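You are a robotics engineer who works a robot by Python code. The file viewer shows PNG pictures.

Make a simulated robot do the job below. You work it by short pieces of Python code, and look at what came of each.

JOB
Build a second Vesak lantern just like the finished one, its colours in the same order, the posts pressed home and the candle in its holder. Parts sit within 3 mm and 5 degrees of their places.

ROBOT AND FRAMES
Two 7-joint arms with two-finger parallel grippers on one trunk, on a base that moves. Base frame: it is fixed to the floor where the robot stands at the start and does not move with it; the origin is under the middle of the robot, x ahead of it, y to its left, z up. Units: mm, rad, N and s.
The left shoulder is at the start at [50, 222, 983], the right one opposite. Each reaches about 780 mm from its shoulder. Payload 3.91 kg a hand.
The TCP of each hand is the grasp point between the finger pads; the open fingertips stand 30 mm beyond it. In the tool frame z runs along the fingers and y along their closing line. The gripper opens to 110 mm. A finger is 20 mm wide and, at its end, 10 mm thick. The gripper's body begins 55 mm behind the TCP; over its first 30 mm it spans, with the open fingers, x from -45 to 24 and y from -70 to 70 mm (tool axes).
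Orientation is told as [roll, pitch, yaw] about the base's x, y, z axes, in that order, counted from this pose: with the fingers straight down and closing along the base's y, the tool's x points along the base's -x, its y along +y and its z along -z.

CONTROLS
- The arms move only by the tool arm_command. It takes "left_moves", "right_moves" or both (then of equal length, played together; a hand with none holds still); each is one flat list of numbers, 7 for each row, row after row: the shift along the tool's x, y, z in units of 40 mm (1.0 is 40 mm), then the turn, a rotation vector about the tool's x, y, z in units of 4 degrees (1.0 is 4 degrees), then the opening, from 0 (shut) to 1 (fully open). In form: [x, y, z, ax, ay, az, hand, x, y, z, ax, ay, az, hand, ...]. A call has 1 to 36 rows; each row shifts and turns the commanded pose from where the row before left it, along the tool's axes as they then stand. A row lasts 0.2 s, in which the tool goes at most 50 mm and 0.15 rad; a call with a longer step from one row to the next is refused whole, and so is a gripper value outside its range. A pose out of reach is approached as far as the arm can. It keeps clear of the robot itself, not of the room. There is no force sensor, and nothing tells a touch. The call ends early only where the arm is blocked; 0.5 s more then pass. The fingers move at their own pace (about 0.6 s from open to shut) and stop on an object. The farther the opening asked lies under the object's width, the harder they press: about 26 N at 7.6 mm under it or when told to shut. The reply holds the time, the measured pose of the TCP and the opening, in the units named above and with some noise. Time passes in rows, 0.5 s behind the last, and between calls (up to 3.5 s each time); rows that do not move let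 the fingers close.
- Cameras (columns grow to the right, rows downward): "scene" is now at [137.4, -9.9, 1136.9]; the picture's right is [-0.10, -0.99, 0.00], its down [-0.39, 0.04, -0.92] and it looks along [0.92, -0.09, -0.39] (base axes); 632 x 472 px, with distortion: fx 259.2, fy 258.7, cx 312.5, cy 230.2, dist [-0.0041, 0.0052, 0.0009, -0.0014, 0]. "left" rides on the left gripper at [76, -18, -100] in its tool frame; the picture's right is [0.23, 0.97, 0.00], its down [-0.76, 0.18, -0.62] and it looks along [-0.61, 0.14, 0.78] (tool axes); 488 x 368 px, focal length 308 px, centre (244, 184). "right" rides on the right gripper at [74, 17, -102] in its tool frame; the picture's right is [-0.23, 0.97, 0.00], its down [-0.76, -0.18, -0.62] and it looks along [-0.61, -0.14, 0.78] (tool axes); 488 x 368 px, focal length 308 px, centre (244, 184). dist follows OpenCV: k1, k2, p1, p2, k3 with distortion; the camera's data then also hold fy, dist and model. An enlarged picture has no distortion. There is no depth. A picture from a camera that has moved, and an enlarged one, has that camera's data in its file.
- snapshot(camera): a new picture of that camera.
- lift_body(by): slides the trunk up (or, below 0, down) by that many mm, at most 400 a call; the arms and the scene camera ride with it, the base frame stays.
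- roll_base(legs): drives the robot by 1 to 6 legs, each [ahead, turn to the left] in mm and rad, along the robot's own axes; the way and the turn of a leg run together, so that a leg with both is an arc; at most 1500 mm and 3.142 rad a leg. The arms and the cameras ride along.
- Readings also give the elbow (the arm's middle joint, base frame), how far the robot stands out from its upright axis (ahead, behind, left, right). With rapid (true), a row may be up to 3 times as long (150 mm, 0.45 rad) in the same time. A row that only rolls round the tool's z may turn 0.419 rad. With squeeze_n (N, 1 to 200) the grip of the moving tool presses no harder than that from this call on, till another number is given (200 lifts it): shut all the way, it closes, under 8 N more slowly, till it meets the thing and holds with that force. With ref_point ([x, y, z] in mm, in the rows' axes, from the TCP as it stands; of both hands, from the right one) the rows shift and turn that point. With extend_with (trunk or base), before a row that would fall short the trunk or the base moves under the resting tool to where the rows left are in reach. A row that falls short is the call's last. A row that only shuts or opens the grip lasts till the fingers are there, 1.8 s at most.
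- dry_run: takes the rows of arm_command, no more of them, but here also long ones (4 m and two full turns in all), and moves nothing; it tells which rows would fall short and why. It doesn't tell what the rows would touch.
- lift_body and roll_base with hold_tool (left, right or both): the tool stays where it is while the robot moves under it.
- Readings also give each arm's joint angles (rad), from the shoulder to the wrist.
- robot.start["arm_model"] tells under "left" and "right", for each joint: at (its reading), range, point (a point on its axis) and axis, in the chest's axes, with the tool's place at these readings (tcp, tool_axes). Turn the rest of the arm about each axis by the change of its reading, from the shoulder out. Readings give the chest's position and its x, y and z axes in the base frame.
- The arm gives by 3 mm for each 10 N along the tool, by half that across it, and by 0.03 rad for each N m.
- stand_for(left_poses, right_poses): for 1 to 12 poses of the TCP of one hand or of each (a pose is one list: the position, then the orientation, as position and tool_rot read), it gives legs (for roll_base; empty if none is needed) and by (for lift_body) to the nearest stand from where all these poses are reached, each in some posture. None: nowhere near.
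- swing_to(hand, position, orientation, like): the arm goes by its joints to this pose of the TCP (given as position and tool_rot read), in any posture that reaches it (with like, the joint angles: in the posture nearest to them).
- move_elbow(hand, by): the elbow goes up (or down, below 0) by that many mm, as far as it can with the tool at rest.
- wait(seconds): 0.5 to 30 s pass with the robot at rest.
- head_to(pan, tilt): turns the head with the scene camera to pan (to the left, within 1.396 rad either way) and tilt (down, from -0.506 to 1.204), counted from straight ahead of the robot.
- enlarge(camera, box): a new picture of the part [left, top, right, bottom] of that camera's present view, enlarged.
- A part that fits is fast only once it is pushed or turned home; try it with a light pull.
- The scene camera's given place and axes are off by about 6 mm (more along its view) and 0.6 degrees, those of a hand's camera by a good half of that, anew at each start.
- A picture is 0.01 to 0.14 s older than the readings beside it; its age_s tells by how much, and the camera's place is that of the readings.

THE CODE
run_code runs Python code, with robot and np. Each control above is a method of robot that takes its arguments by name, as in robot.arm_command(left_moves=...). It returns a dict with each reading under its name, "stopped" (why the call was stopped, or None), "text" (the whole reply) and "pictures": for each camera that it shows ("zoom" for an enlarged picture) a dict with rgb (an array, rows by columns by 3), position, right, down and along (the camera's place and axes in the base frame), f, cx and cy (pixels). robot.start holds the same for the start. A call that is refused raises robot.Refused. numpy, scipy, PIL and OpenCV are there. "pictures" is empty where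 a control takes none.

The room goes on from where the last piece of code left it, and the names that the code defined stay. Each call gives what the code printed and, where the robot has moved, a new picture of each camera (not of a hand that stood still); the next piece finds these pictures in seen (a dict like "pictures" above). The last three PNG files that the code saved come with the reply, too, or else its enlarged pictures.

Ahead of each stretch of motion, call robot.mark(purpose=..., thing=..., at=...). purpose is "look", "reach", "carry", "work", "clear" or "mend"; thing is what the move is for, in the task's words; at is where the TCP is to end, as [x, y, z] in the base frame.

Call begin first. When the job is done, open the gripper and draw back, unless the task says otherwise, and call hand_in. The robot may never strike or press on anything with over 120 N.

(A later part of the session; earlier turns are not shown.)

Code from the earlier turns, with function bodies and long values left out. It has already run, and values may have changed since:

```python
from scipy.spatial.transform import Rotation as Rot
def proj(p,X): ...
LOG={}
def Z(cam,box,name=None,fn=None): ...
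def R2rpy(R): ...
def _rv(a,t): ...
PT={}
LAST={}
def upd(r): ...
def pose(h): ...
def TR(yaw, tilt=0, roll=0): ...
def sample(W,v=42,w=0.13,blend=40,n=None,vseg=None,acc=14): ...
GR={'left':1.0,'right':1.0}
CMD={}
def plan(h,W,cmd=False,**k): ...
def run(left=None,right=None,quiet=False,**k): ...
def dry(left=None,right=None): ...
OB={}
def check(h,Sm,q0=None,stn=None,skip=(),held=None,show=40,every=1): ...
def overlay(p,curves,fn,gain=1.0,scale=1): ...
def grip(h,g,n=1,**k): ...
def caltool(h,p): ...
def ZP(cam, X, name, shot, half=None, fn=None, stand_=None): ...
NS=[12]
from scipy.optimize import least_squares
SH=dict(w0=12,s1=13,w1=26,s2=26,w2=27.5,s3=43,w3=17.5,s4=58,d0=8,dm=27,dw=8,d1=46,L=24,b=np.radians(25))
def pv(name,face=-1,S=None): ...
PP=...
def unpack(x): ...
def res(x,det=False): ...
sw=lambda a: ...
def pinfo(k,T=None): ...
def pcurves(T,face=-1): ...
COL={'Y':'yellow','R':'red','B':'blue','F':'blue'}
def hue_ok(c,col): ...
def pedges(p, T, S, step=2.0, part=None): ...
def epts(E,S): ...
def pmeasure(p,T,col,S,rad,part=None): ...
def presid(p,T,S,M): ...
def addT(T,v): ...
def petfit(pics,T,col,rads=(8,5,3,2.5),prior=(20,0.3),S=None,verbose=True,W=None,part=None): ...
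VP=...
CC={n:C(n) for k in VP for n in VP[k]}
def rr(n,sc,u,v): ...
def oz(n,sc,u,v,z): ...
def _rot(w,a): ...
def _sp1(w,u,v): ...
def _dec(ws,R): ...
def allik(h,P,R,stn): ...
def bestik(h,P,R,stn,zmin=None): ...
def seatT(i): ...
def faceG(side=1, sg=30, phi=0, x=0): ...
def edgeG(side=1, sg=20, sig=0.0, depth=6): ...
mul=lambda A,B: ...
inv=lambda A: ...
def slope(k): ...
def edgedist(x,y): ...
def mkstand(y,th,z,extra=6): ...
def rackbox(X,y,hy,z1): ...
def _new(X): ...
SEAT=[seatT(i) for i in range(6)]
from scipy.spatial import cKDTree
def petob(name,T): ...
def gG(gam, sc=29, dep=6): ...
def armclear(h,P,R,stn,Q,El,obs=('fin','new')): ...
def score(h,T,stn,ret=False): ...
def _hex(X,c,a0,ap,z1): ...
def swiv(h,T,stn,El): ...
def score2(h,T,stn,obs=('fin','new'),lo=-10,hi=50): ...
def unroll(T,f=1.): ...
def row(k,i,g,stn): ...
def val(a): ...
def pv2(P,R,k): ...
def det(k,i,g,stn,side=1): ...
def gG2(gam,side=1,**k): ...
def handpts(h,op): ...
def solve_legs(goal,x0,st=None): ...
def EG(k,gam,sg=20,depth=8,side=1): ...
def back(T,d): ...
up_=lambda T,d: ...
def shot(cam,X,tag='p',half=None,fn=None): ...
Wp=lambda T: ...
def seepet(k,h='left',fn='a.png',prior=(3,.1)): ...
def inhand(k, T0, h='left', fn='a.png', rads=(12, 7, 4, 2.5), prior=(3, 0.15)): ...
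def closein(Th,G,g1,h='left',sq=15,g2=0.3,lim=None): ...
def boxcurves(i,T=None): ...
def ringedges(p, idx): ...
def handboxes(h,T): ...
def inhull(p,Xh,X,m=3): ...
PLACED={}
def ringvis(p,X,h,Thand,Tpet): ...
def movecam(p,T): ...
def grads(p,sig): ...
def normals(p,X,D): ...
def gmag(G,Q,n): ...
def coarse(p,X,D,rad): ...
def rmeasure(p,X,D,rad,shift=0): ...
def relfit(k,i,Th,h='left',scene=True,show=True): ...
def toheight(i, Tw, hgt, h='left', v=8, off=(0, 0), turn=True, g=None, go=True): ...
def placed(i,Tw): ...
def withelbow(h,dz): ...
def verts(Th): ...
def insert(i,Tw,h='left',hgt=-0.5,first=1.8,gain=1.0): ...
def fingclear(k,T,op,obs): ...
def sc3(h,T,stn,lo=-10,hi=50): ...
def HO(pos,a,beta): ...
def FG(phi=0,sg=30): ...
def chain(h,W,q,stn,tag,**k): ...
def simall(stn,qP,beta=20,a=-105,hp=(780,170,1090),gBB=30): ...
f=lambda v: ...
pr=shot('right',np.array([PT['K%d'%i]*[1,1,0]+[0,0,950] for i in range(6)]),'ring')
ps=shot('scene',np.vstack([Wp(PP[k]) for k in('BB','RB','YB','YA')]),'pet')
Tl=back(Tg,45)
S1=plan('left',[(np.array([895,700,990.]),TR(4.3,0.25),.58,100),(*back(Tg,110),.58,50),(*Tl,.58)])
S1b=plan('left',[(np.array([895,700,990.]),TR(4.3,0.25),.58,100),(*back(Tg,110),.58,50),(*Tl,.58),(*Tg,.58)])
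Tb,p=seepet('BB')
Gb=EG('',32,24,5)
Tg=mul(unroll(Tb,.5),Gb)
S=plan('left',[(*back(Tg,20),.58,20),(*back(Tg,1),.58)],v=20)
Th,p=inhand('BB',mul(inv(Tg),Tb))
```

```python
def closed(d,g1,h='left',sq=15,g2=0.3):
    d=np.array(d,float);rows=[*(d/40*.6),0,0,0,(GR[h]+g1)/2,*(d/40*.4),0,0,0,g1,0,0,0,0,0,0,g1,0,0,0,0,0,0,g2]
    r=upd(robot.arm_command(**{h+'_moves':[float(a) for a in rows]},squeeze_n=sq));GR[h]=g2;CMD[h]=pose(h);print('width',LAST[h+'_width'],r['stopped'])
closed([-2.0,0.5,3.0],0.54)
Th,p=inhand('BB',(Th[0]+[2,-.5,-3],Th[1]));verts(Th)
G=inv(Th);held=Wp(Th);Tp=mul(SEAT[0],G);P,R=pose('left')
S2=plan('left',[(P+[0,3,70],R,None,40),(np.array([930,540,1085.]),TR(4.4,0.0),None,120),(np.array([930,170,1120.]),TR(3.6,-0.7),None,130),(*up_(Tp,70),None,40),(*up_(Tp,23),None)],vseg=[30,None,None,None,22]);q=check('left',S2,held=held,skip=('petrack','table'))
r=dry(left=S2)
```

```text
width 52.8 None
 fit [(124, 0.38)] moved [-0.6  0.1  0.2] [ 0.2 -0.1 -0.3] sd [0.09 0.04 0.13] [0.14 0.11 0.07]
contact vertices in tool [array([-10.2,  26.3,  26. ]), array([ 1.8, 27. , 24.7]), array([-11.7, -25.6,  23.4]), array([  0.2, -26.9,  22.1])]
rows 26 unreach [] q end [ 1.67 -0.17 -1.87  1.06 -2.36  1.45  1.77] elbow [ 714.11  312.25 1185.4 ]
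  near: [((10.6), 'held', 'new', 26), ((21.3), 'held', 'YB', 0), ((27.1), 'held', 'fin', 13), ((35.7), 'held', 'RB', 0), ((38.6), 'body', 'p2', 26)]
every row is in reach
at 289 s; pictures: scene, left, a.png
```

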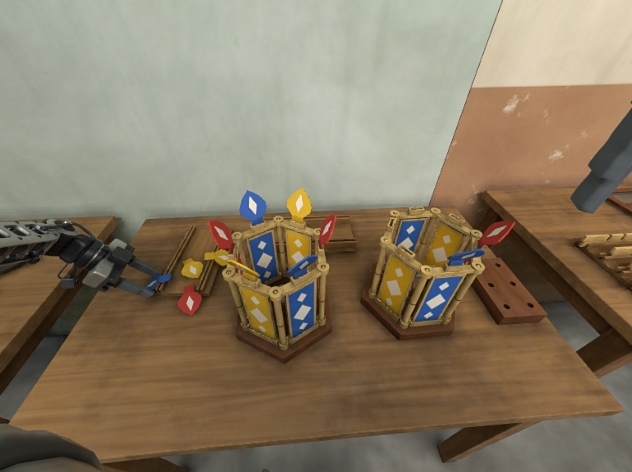

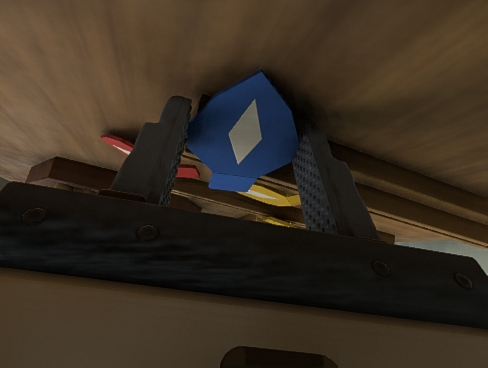

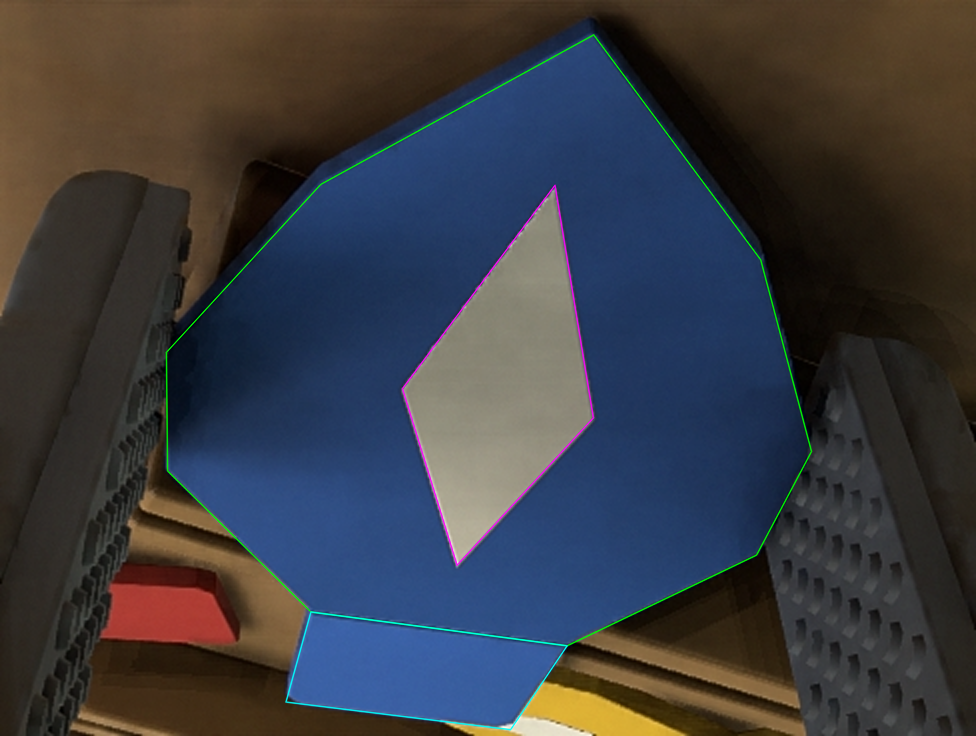

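```python
S2=plan('left',[(P+[0,3,70],R,None,40),(np.array([935,560,1110.]),TR(4.4,0.0),None,110),(np.array([935,170,1125.]),TR(3.6,-0.7),None,130),(*up_(Tp,70),None,40),(*up_(Tp,23),None)],vseg=[30,None,None,None,22]);q=check('left',S2,held=held,skip=('petrack','table'))
check('left',sample([(*up_(Tp,23),.5),(*Tp,.58)]),q)
r=dry(left=S2+[(*Tp,GR['left'])])
if r['text'].startswith('every'):
    robot.mark(purpose='carry',thing='blue petal',at=[float(a) for a in Tp[0].round()])
    run(left=S2);Th3,Ht,Tw=relfit('BB',0,Th)
```

```text
rows 27 unreach [] q end [ 1.66 -0.17 -1.86  1.06 -2.37  1.46  1.76] elbow [ 714.44  312.57 1184.05]
  near: [((10.6), 'held', 'new', 27), ((21.3), 'held', 'YB', 0), ((35.7), 'held', 'RB', 0), ((38.6), 'body', 'p2', 27)]
rows 3 unreach [] q end [ 1.62 -0.18 -1.89  1.04 -2.4   1.44  1.79] elbow [ 713.54  310.12 1171.39]
  near: [((25.7), 'wrist', 'p3', 3), ((27.8), 'fore', 'p3', 3), ((28.4), 'fing', 'new', 3), ((28.7), 'body', 'p2', 3)]
every row is in reach
left [903.8, 37.1, 1030.6] [0.015, 1.027, -3.094] w 52.7 q [1.688, -0.171, -1.906, 1.07, -2.334, 1.44, 1.794] elb [713.4, 312.6, 1194.2]
t 295.0 stand [ 341.5   285.7    -0.35 1165.5 ] stopped None
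 err left [-0.66  0.9   3.53] [-0.44 -0.07  0.27]
["left joints allow a turn about the tool's z of: [4.887, -1.396]"]
 fit [(107, 0.3)] moved [-0.1  0.1  0.2] [ 0.3 -0.  -0. ] sd [0.11 0.04 0.2 ] [0.21 0.13 0.09]
 n,med [(122, 0.42), (107, 0.25), (358, 0.4), (31, 0.22)] hand err [-0.2 -0.5 -0.3] [-0.03 -0.03 -0.25] in-hand [ 0.1  0.  -0.2] [ 0.3  0.1 -0.1]
 TAB END: along 0.05 outward -0.71 above floor 26.24 (box top 12.4) | turn (about along, outward, up)  [ 0.1 -0.3  0.7]
at 295 s; pictures: scene, left, a.png, b.png
```

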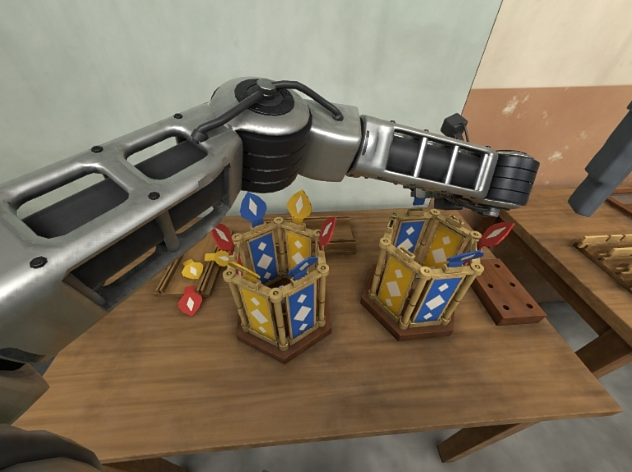

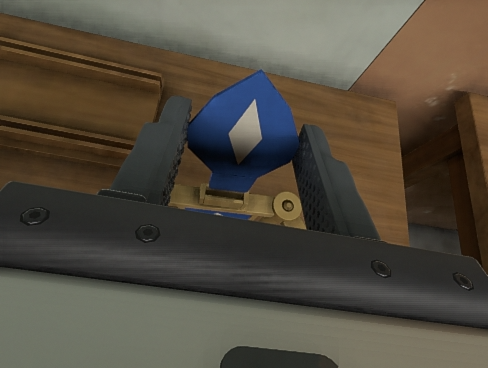

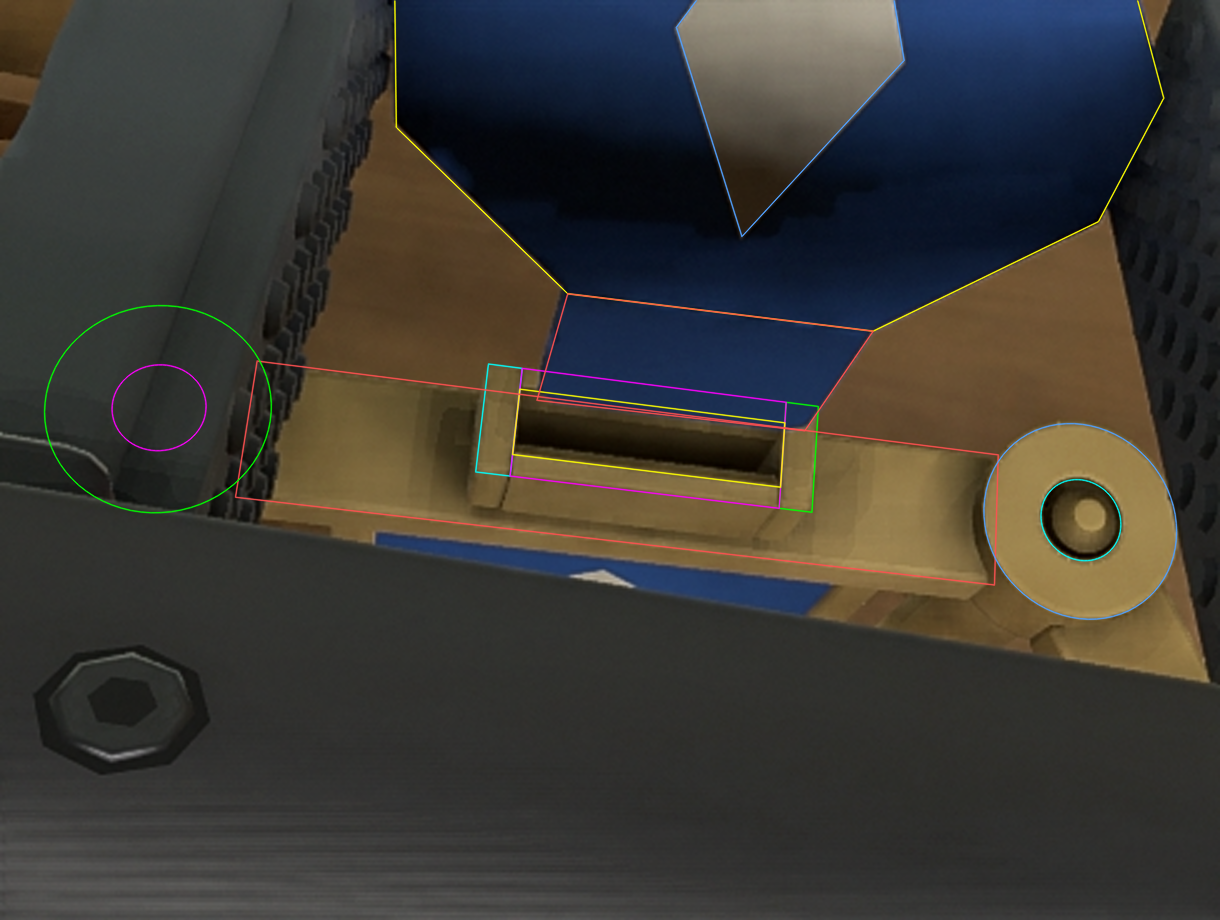

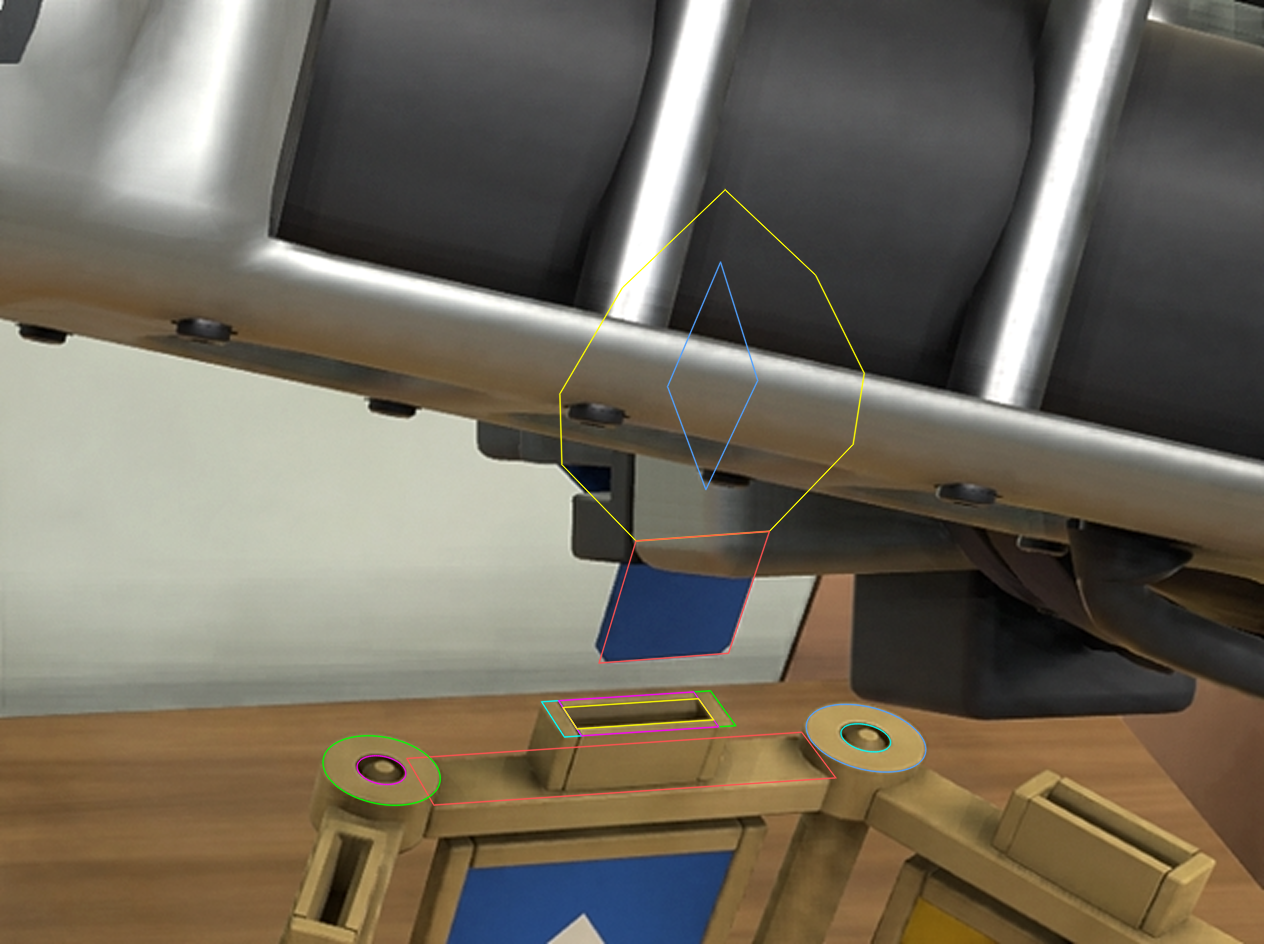

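```python
toheight(0,Tw,15.5,v=7)
Th3,Ht,Tw=relfit('BB',0,Th3)
Z('scene',[430,140,600,267],None,'c.png');
```

```text
left [903.6, 37.8, 1019.5] [0.005, 1.028, -3.119] w 52.7 q [1.67, -0.168, -1.918, 1.073, -2.349, 1.422, 1.798] elb [715.7, 310.7, 1187.4]
t 295.6 stand [ 341.6   285.7    -0.35 1165.4 ] stopped None
 err left [-1.09  0.76 -0.39] [ 0.04 -0.21 -0.28]
["left joints allow a turn about the tool's z of: [4.887, -1.396]"]
 fit [(105, 0.27)] moved [ 0.1 -0.  -0.2] [ 0.1  0.1 -0. ] sd [0.11 0.04 0.19] [0.24 0.13 0.11]
 n,med [(121, 0.45), (105, 0.15), (280, 0.45), (29, 0.25)] hand err [ 0.1 -0.9  1.9] [-0.21 -0.91 -0.05] in-hand [ 0.1 -0.  -0.2] [ 0.1  0.1 -0. ]
 TAB END: along -0.29 outward 0.26 above floor 17.88 (box top 12.4) | turn (about along, outward, up)  [ 1.4 -0.2  0.1]
at 296 s; pictures: scene, left, a.png, b.png, c.png
```

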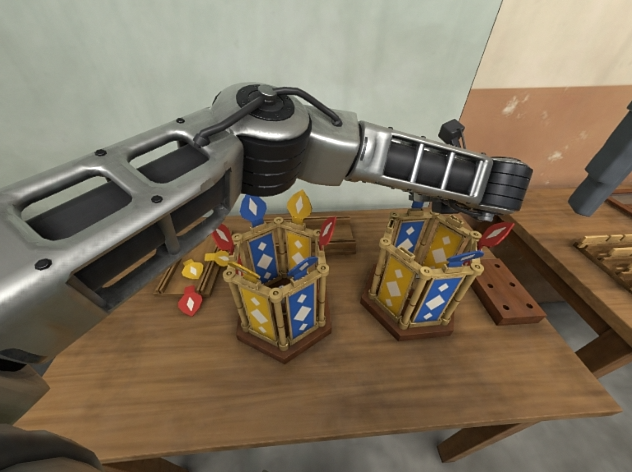

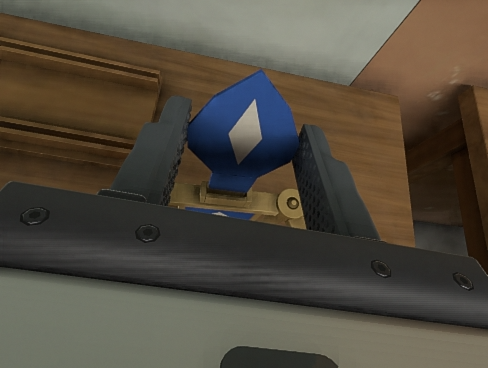

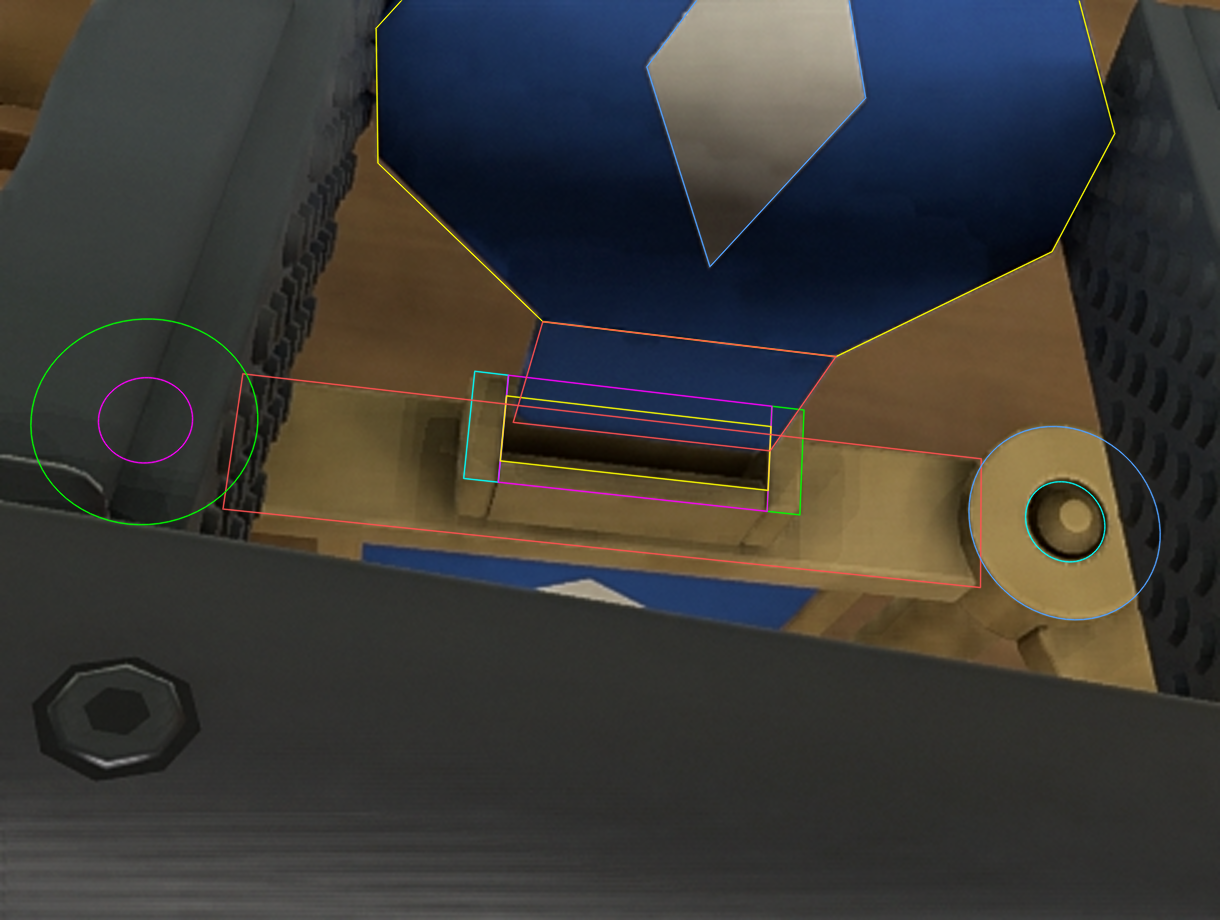

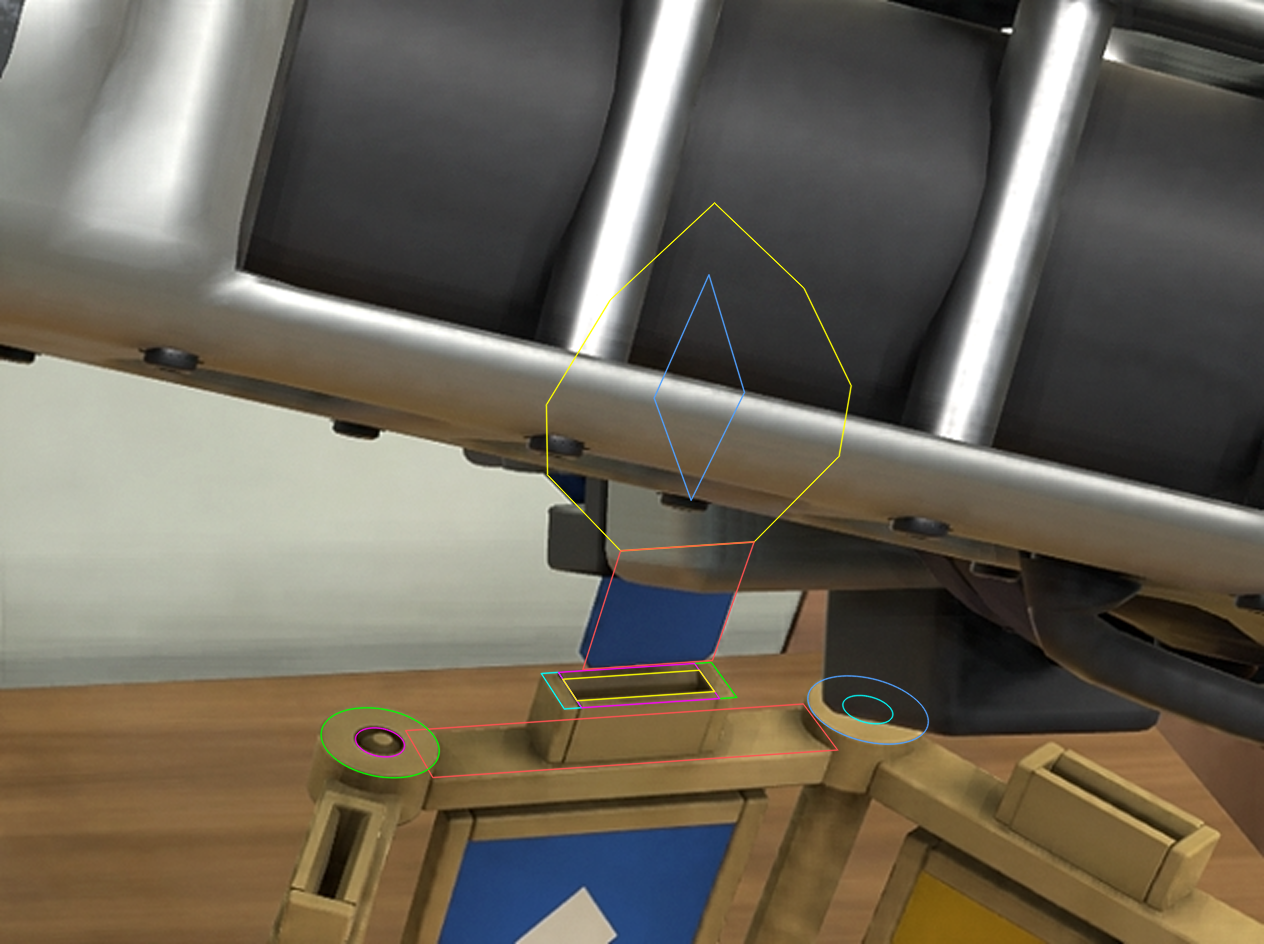

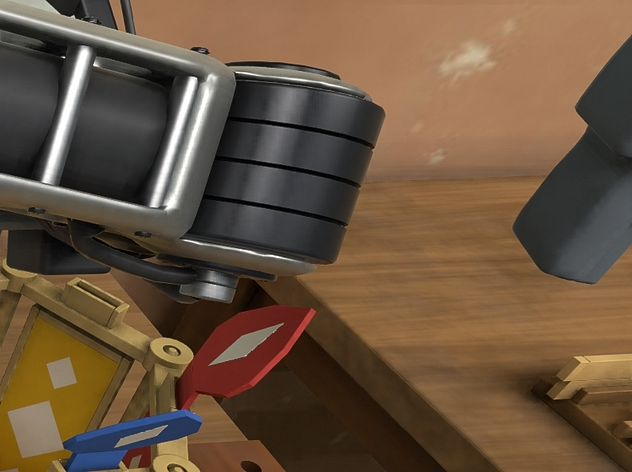

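```python
insert(0,Tw,hgt=0.0,first=3,gain=0.7)
Th3,Ht,Tw=relfit('BB',0,Th3)
```

```text
left [903.1, 36.4, 1002.6] [0.004, 1.029, -3.12] w 52.7 q [1.639, -0.175, -1.937, 1.059, -2.37, 1.408, 1.819] elb [712.0, 310.0, 1179.6]
t 296.9 stand [ 341.4   285.7    -0.35 1165.5 ] stopped None
 err left [-0.33 -1.18  0.98] [ 0.03 -0.06 -0.01]
["left joints allow a turn about the tool's z of: [4.887, -1.396]"]
 fit [(91, 0.16)] moved [0.1 0.  0.2] [-0.7  0.5  0. ] sd [0.07 0.03 0.11] [0.21 0.17 0.08]
 n,med [(78, 0.26), (91, 0.13), (176, 0.4), (3, 1.03)] hand err [-0.2 -0.3 -1.3] [ 0.01 -3.16 -0.19] in-hand [0. 0. 0.] [-0.  0. -0.]
 TAB END: along 0.61 outward 2.17 above floor -1.81 (box top 12.4) | turn (about along, outward, up)  [ 4.2 -0.5 -0.7]
at 297 s; pictures: scene, left, a.png, b.png
```

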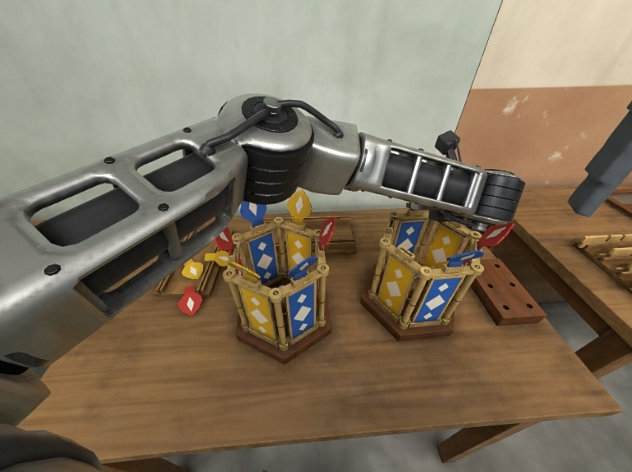

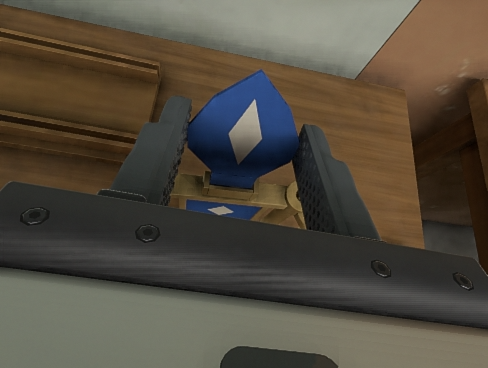

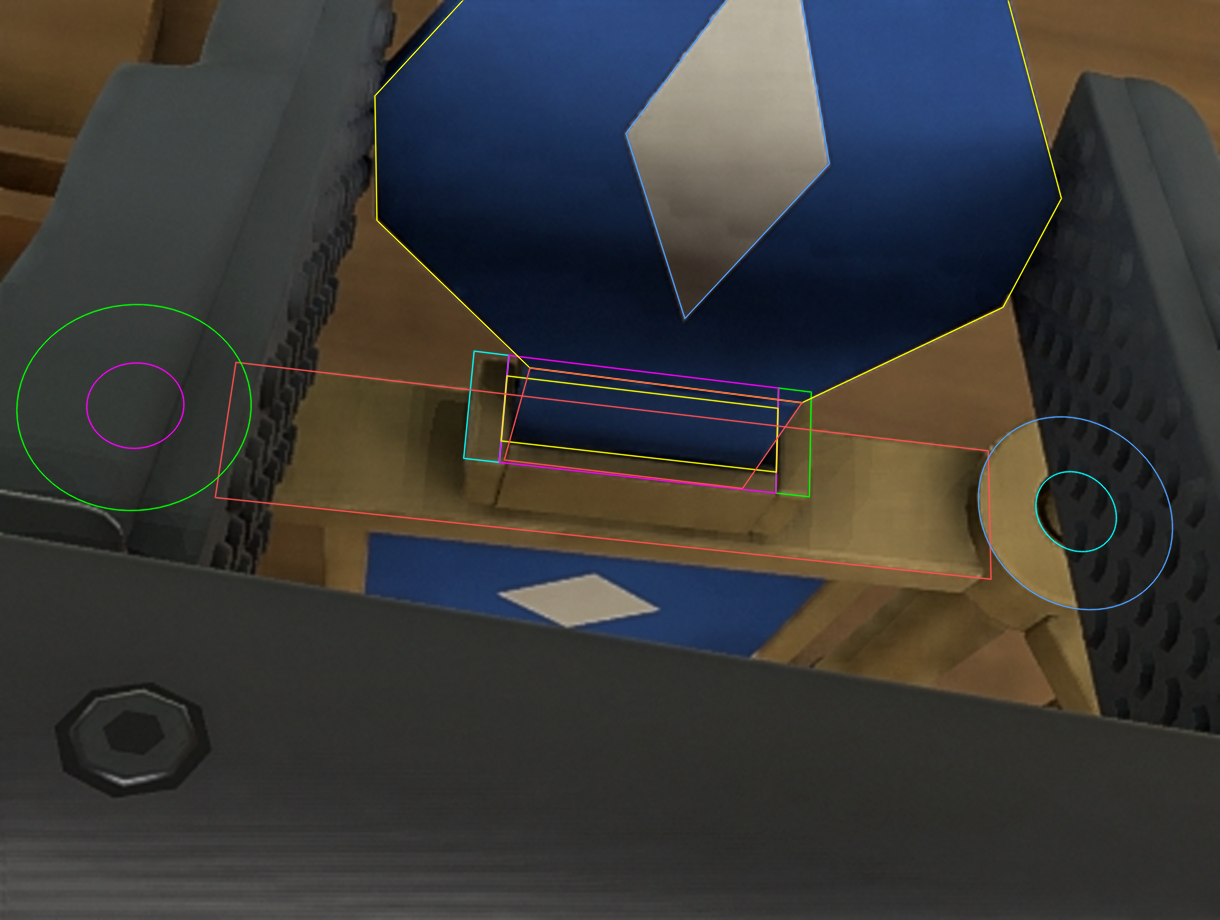

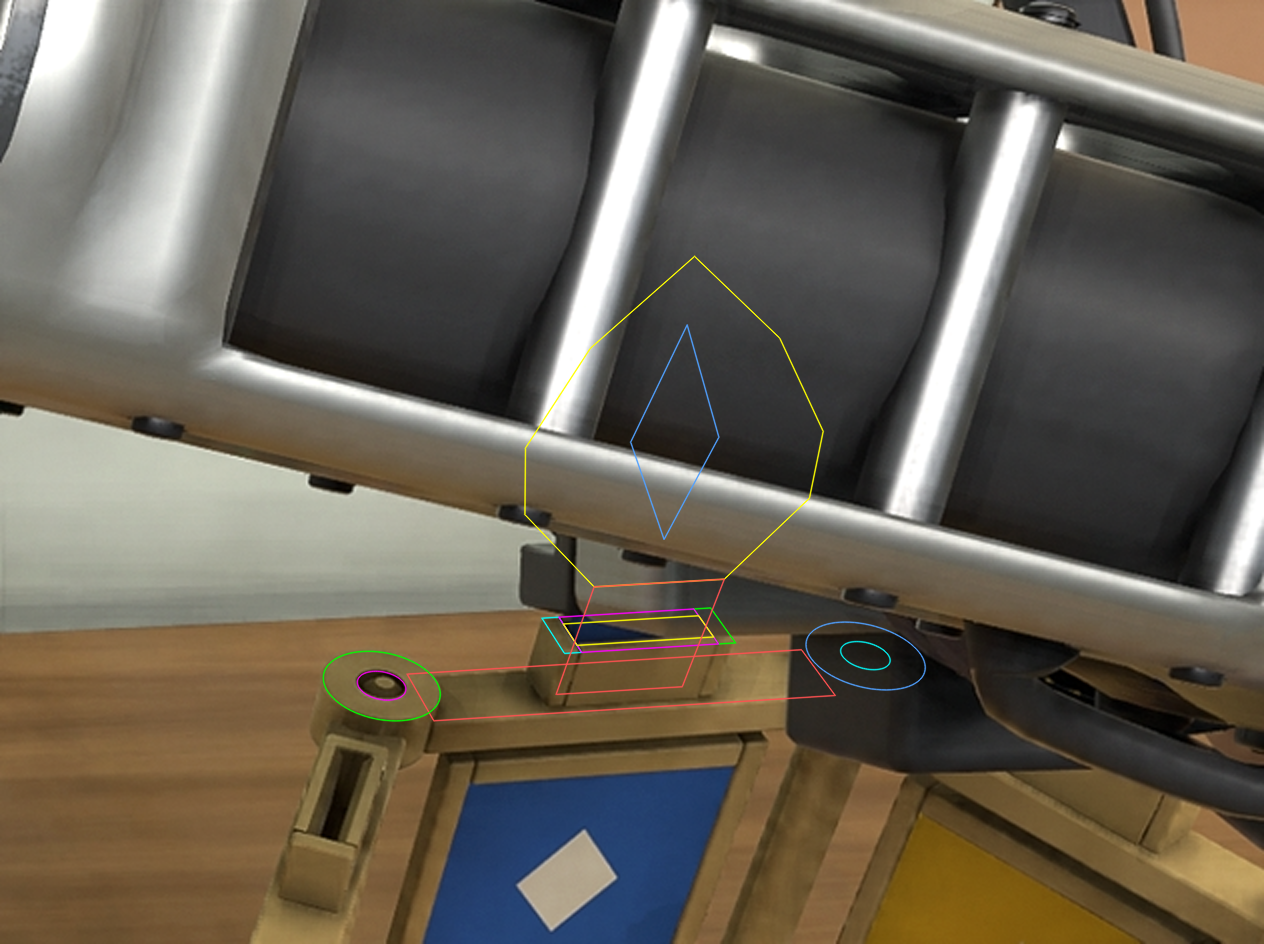

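```python
def relfit(k,i,Th,h='left',scene=True,show=True,other=None):
    P,R=pose(h);col=COL[k[0]];NS[0]+=1;n='%s%d'%(h[0],NS[0]);Tw=mul((P,R),Th);c=SEAT[i][0]*[1,1,0]+[0,0,950]
    ZP(h,Wp(Tw),n+'_in',n);ZP(h,np.array([c+SEAT[i][1][:,0]*a+SEAT[i][1][:,1]*b for a in(-56,56) for b in(-12,12)]),n+'_box',n)
    pin=caltool(h,LOG[n+'_in']);pbx=caltool(h,LOG[n+'_box']);tight=h=='right'
    if not tight: Th=petfit([pin],Th,col,rads=(10,6,4,2.5),prior=(3,.15))
    ps=shot('scene',np.vstack([Wp(Tw),c+SEAT[i][1][:,0]*55,c-SEAT[i][1][:,0]*55]),'ins') if scene else None
    def model(x):
        Ht=addT((P,R),x[:6]);T=addT(Th,x[6:12]);q=None
        if scene: Rr=Rot.from_rotvec(x[12:15]).as_matrix();q=movecam(ps,(ps['position']-Rr@ps['position'],Rr))
        return Ht,T,q
    x=np.zeros(15);Xa,Da=ringedges(movecam(pbx,(P,R)),[(i-1)%6,i,(i+1)%6]);Xs,Ds=ringedges(ps or pbx,range(6))
    for it,rad in enumerate((4,3,2.5,2)):
        Ht,T,q=model(x);Tw=mul(Ht,T);pb=movecam(pbx,Ht);v=ringvis(pb,Xa,h,Ht,Tw);fs=(3,1.5,.8,.7)[it]
        sh=coarse(pb,Xa[v],Da[v],14)[0] if it==0 else 0;Mr=rmeasure(pb,Xa[v],Da[v],rad,sh);Mp=pmeasure(pin,T,col,SH,(6,4,3,2.5)[it] if tight else 2.5)
        if scene:
            v=ringvis(q,Xs,h,Ht,Tw);sh=coarse(q,Xs[v],Ds[v],8)[0] if it==0 else 0;Ms=rmeasure(q,Xs[v],Ds[v],rad*.8,sh);Mq=pmeasure(q,Tw,col,SH,(11,6,3.5,2.5)[it])
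        def f(x,parts=False):
            Ht,T,q=model(x);r=[((proj(movecam(pbx,Ht),Mr[0])-Mr[1])*Mr[2]).sum(1)*.6,presid(pin,T,SH,Mp)*.7]
            if scene: r+=[((proj(q,Ms[0])-Ms[1])*Ms[2]).sum(1)*.6,presid(q,mul(Ht,T),SH,Mq)]
            if parts: return r
            r=np.concatenate(r);r=np.sign(r)*fs*np.sqrt(np.log1p((r/fs)**2))
            return np.r_[r,x[:3]/2.,x[3:6]/.004,x[6:9]/(.6 if tight else 2),x[9:12]/(.015 if tight else .05),x[12:]/.002]
        x=least_squares(f,x,x_scale=[1,1,1,.005,.005,.005,1,1,1,.02,.02,.02,.002,.002,.002]).x
    Ht,T,q=model(x);Tw=mul(Ht,T);rel=mul(inv(SEAT[i]),Tw);e=rel[0]+rel[1]@[0,0,-25]
    print(' n,med',[(len(r),round(float(np.median(abs(r))),2) if len(r) else 0) for r in f(x,True)],'hand err',x[:3].round(1),np.degrees(x[3:6]).round(2),'in-hand',x[6:9].round(1),np.degrees(x[9:12]).round(1))
    print(' TAB END: along %.2f outward %.2f above floor %.2f (box top 12.4) | turn (about along, outward, up) '%(e[0],e[1],e[2]+25),np.degrees(Rot.from_matrix(rel[1]).as_rotvec()).round(1))
    if show:
        overlay(movecam(pbx,Ht),boxcurves(i)+pcurves(Tw),'a.png',1.1,2.5)
        if scene: overlay(q,boxcurves(i)+pcurves(Tw,1 if (q['position']-Tw[0])@Tw[1][:,1]>0 else -1),'b.png',1.1,2)
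    return T,Ht,Tw
Th3,Ht,Tw=relfit('BB',0,Th3,scene=False,show=False)
for f in(0,.5,1):
  for gam in(0,10):
    for sg,dep in((26,5),(29,5)):
        G=EG('',gam,sg,dep);T=mul(unroll(PP['YA'],f),G);Th_=mul(inv(T),PP['YA'])
        print(f,gam,sg,dep,fingclear('YA',T,.58,['table','petrack','fin','YB']),[(Th_[1]@pv(a,0)+Th_[0]).round(1)[[0,2]].tolist() for a in('2+','2-')])
```

```text
fit [(87, 0.16)] moved [ 0.  -0.  -0.1] [ 0.1 -0.1 -0. ] sd [0.07 0.03 0.14] [0.28 0.19 0.09]
 n,med [(82, 0.29), (88, 0.12)] hand err [ 2.5 -0.3 -0.3] [ 0.03 -0.08 -0.05] in-hand [-0.   0.   0.1] [-0.2  0.1  0. ]
 TAB END: along 0.52 outward 1.84 above floor -1.50 (box top 12.4) | turn (about along, outward, up)  [ 1.1 -0.3 -0.6]
0 0 26 5 {'table': 6.6, 'petrack': 2.0, 'fin': 40.6, 'YB': 42.5} [[0.0, 25.0], [0.0, 25.0]]
0 0 29 5 {'table': 5.1, 'petrack': 4.1, 'fin': 39.7, 'YB': 45.2} [[-2.7, 23.7], [-2.7, 23.7]]
0 10 26 5 {'table': 5.1, 'petrack': 1.5, 'fin': 31.5, 'YB': 41.8} [[0.0, 25.0], [0.0, 25.0]]
0 10 29 5 {'table': 3.6, 'petrack': 4.0, 'fin': 30.6, 'YB': 44.5} [[-2.9, 24.2], [-2.9, 24.2]]
0.5 0 26 5 {'table': 9.3, 'petrack': 2.0, 'fin': 49.4, 'YB': 42.3} [[0.2, 26.7], [-0.2, 23.3]]
0.5 0 29 5 {'table': 7.8, 'petrack': 2.2, 'fin': 48.5, 'YB': 45.1} [[-2.6, 25.5], [-2.9, 22.0]]
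0.5 10 26 5 {'table': 7.8, 'petrack': 1.5, 'fin': 39.6, 'YB': 41.7} [[0.5, 26.7], [-0.5, 23.3]]
0.5 10 29 5 {'table': 6.2, 'petrack': 2.4, 'fin': 38.6, 'YB': 44.3} [[-2.4, 25.9], [-3.4, 22.6]]
1 0 26 5 {'table': 12.1, 'petrack': 1.4, 'fin': 58.6, 'YB': 42.2} [[0.3, 28.5], [-0.4, 21.6]]
1 0 29 5 {'table': 10.5, 'petrack': -0.2, 'fin': 57.5, 'YB': 44.9} [[-2.4, 27.2], [-3.1, 20.3]]
1 10 26 5 {'table': 10.5, 'petrack': 0.8, 'fin': 48.0, 'YB': 41.7} [[0.9, 28.4], [-1.0, 21.7]]
1 10 29 5 {'table': 9.0, 'petrack': 0.3, 'fin': 47.0, 'YB': 44.3} [[-2.0, 27.6], [-3.8, 20.9]]
at 297 s; pictures: 932_zoom.png, 934_zoom.png
```

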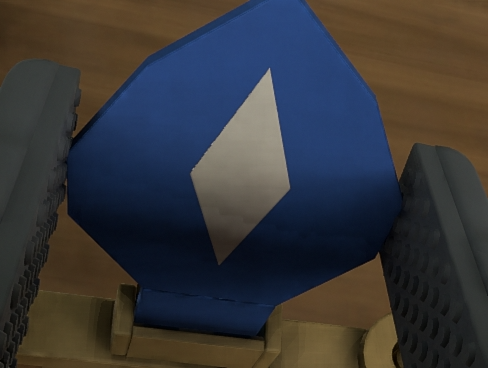

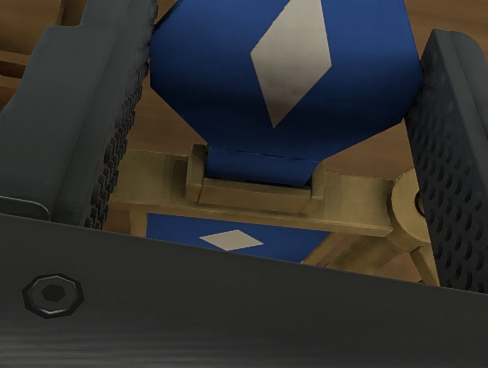

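```python
robot.mark(purpose='clear',thing='blue petal',at=[880,60,1070])
grip('left',0.58);placed(0,mul(SEAT[0],(np.array([0,1.3,0]),_rv([1,0,0],-0.06))))
Ga=EG('',0,29,5);Tg=mul(PP['YA'],Ga);Tl=back(Tg,45);P,R=pose('left');print(R2rpy(Tg[1]))
S1=plan('left',[(*back((P+[0,0,20],R),35),.58,20),(np.array([905,200,1125.]),TR(2.8,-0.5),.58,130),(np.array([975,490,1085.]),TR(1.9,0),.58,100),(*back(Tg,110),.58,50),(*Tl,.58)],vseg=[20]);q=check('left',S1,skip=('YA',))
r=dry(left=S1+[(*Tg,.58)])
if r['text'].startswith('every'):
    robot.mark(purpose='reach',thing='yellow petal',at=[float(a) for a in Tg[0].round()])
    run(left=S1);Tb,p=seepet('YA');pinfo('YA',Tb);pinfo('YA')
    ps=shot('scene',np.vstack([Wp(SEAT[i]) for i in range(6)]),'all',fn='b.png')
```

```text
left width 64.0 stopped None
[-0.13 -0.11  1.75]
rows 24 unreach [] q end [ 1.41  0.92 -1.85  1.27 -1.73  1.17 -0.62] elbow [ 722.82  622.73 1128.91]
  near: [((3.1), 'fing', 'p0', 0), ((22.0), 'body', 'fin', 21), ((22.8), 'wrist', 'p3', 0), ((24.8), 'fore', 'p3', 0), ((25.7), 'fing', 'new', 0), ((27.8), 'body', 'p2', 0), ((35.1), 'fore', 'fin', 22), ((35.9), 'fing', 'petrack', 24), ((36.6), 'body', 'p3', 1), ((37.8), 'wrist', 'fin', 22), ((39.8), 'body', 'new', 0)]
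every row is in reach
left [956.6, 491.4, 825.8] [-0.128, -0.118, 1.744] w 64.0 q [1.431, 0.922, -1.871, 1.279, -1.723, 1.171, -0.611] elb [722.7, 624.2, 1128.7]
t 302.6 stand [ 341.8   285.7    -0.35 1161.1 ] stopped None
 err left [-0.43 -0.7  -0.4 ] [ 0.23  0.14 -0.1 ]
["left joints allow a turn about the tool's z of: [2.269, -3.665]"]
 fit [(135, 0.12)] moved [ 0.5  1.3 -2.9] [ 0.1  0.2 -0.3] sd [0.03 0.06 0.09] [0.19 0.37 0.18]
YA [959.2 526.8 769.3] tabdir 99.8 tab rise 6.6 roll -7.2 | under: tip [970.7 479.4 737.9] 2+- 751.1 757.9 tab end 769.2 772.2
YA [958.7 525.5 772.3] tabdir 100.0 tab rise 6.5 roll -7.4 | under: tip [970.5 478.1 740.9] 2+- 754.0 761.0 tab end 772.1 775.2
at 303 s; pictures: scene, left, a.png, b.png
```

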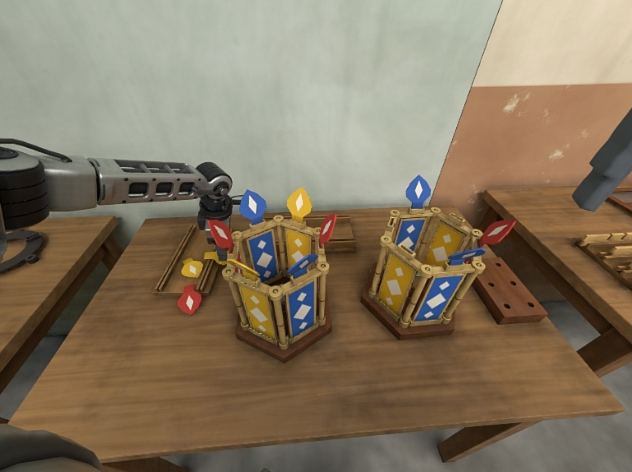

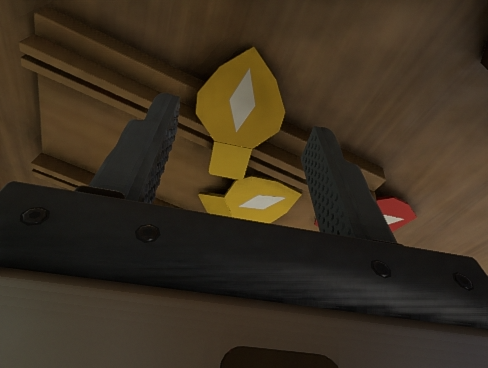

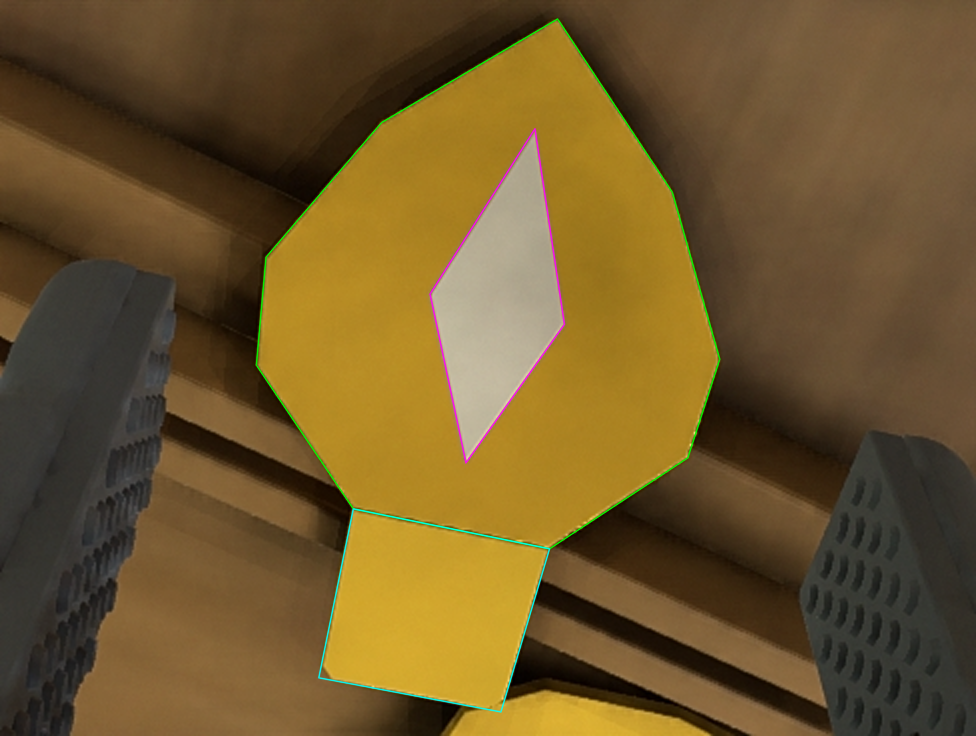

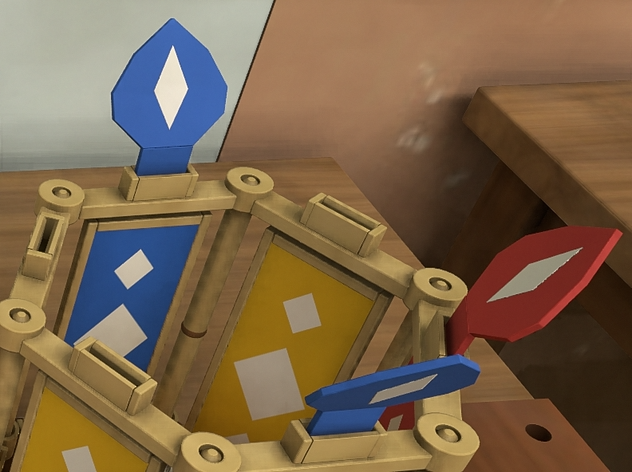

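```python
OB.pop('YA');Tg=mul(Tb,Ga)
S=plan('left',[(*back(Tg,20),.58,20),(*back(Tg,0.7),.58)],v=20);q=check('left',S,skip=('table','petrack'))
run(left=S);Th,p=inhand('YA',inv(Ga));verts(Th)
```

```text
rows 4 unreach [] q end [ 1.33  0.86 -1.88  1.14 -1.71  1.07 -0.67] elbow [ 727.66  607.98 1105.8 ]
  near: [((31.6), 'body', 'fin', 0), ((35.5), 'fore', 'fin', 0), ((38.5), 'wrist', 'fin', 0)]
left [961.5, 500.7, 779.6] [-0.128, -0.116, 1.746] w 64.0 q [1.326, 0.864, -1.869, 1.14, -1.712, 1.07, -0.667] elb [728.4, 610.5, 1105.7]
t 303.8 stand [ 341.9   285.7    -0.35 1161.1 ] stopped None
 err left [-0.76  1.46  0.03] [ 0.05 -0.03  0.27]
["left joints allow a turn about the tool's z of: [2.269, -3.665]"]
 fit [(121, 0.15)] moved [0.9 0.7 0.4] [0.  0.8 0.1] sd [0.09 0.03 0.15] [0.32 0.41 0.12]
contact vertices in tool [array([-12.7,  26.7,  18.9]), array([-1.7, 27.7, 23.8]), array([-12.6, -25.3,  18.9]), array([ -1.6, -26.3,  23.8])]
at 304 s; pictures: scene, left, a.png
```

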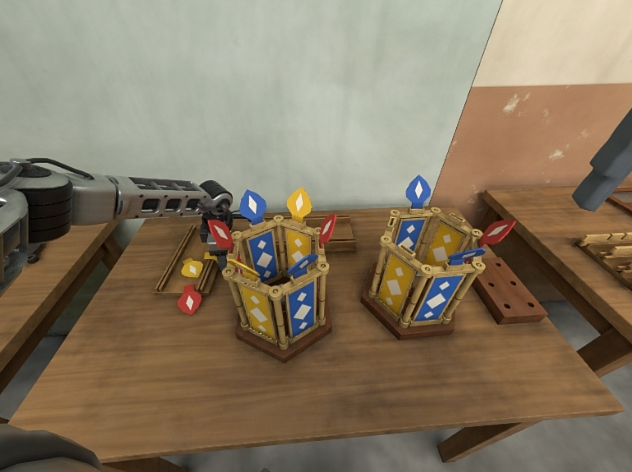

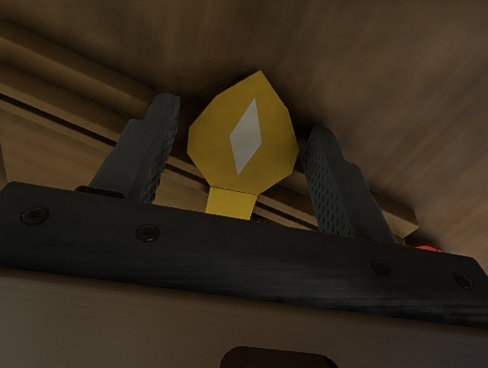

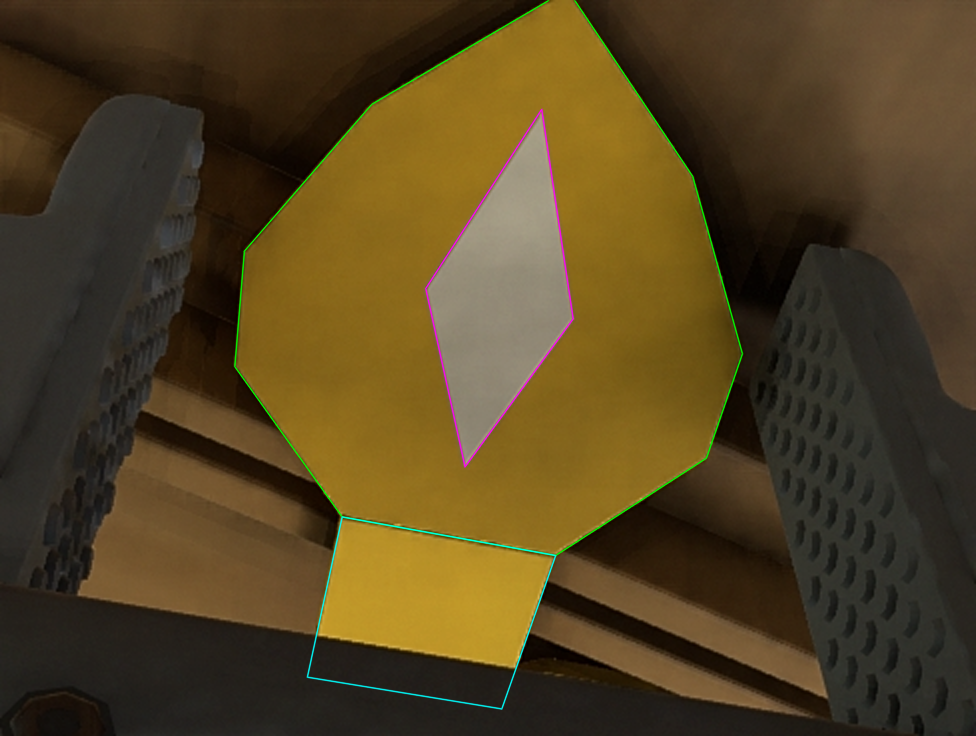

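```python
grip('left',0.3,squeeze_n=15);CMD['left']=pose('left')
Th,p=inhand('YA',Th);verts(Th)
GR['right']=1.0;CMD['right']=pose('right')
G=inv(Th);held=Wp(Th);H=HO((775,165,1095),-105,22);TL=mul(H,G);P,R=pose('left')
SL=plan('left',[(P+[3,-3,70],R,None,40),(np.array([985,480,1095.]),TR(1.7,-0.15),None,100),(np.array([860,270,1130.]),TR(1.45,-0.8),None,80),(*TL,None)],vseg=[30]);ql=check('left',SL,held=held,skip=('petrack','table'))
Tf=mul(H,FG(0,28));Tr=back(Tf,65)
SR=plan('right',[(*back(Tf,120),.3,60),(*Tr,.25)],n=len(SL)-1);qr=check('right',SR)
def handgap(TL,gl,TRr,gr):
    A=np.vstack(list(handpts('left',gl).values()))@TL[1].T+TL[0];B=np.vstack(list(handpts('right',gr).values()))@TRr[1].T+TRr[0];return cKDTree(A).query(B)[0].min()
print('gap',min(handgap(a[:2],.5,b[:2],b[2]) for a,b in zip(SL,SR)),handgap(TL,.58,Tf,.2),len(SL),len(SR));print(TL[0],Tr[0])
r=dry(left=SL,right=SR)
```

```text
left width 52.8 stopped None
 fit [(114, 0.17)] moved [-0.2 -0.4 -0.7] [ 0.4 -0.2 -0.6] sd [0.09 0.03 0.15] [0.34 0.43 0.13]
contact vertices in tool [array([-12.6,  26.1,  18.5]), array([-1.7, 27. , 23.5]), array([-13.1, -25.9,  18.1]), array([ -2.2, -27. ,  23. ])]
rows 19 unreach [] q end [ 1.47  0.86 -1.33  1.85 -0.87  0.76 -0.78] elbow [ 734.06  605.69 1145.18]
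  near: [((12.8), 'held', 'YB', 0), ((39.1), 'fore', 'fin', 0)]
rows 19 unreach [] q end [ 1.62  0.64 -1.14  1.56 -1.02  1.38 -2.23] elbow [ 488.36 -179.85 1180.62]
  near: []
gap 57.16711366124495 21.88234944069962 20 20
[ 775.61  166.61 1123.41] [ 751.72   78.11 1178.89]
every row is in reach
at 305 s; pictures: scene, left, a.png
```

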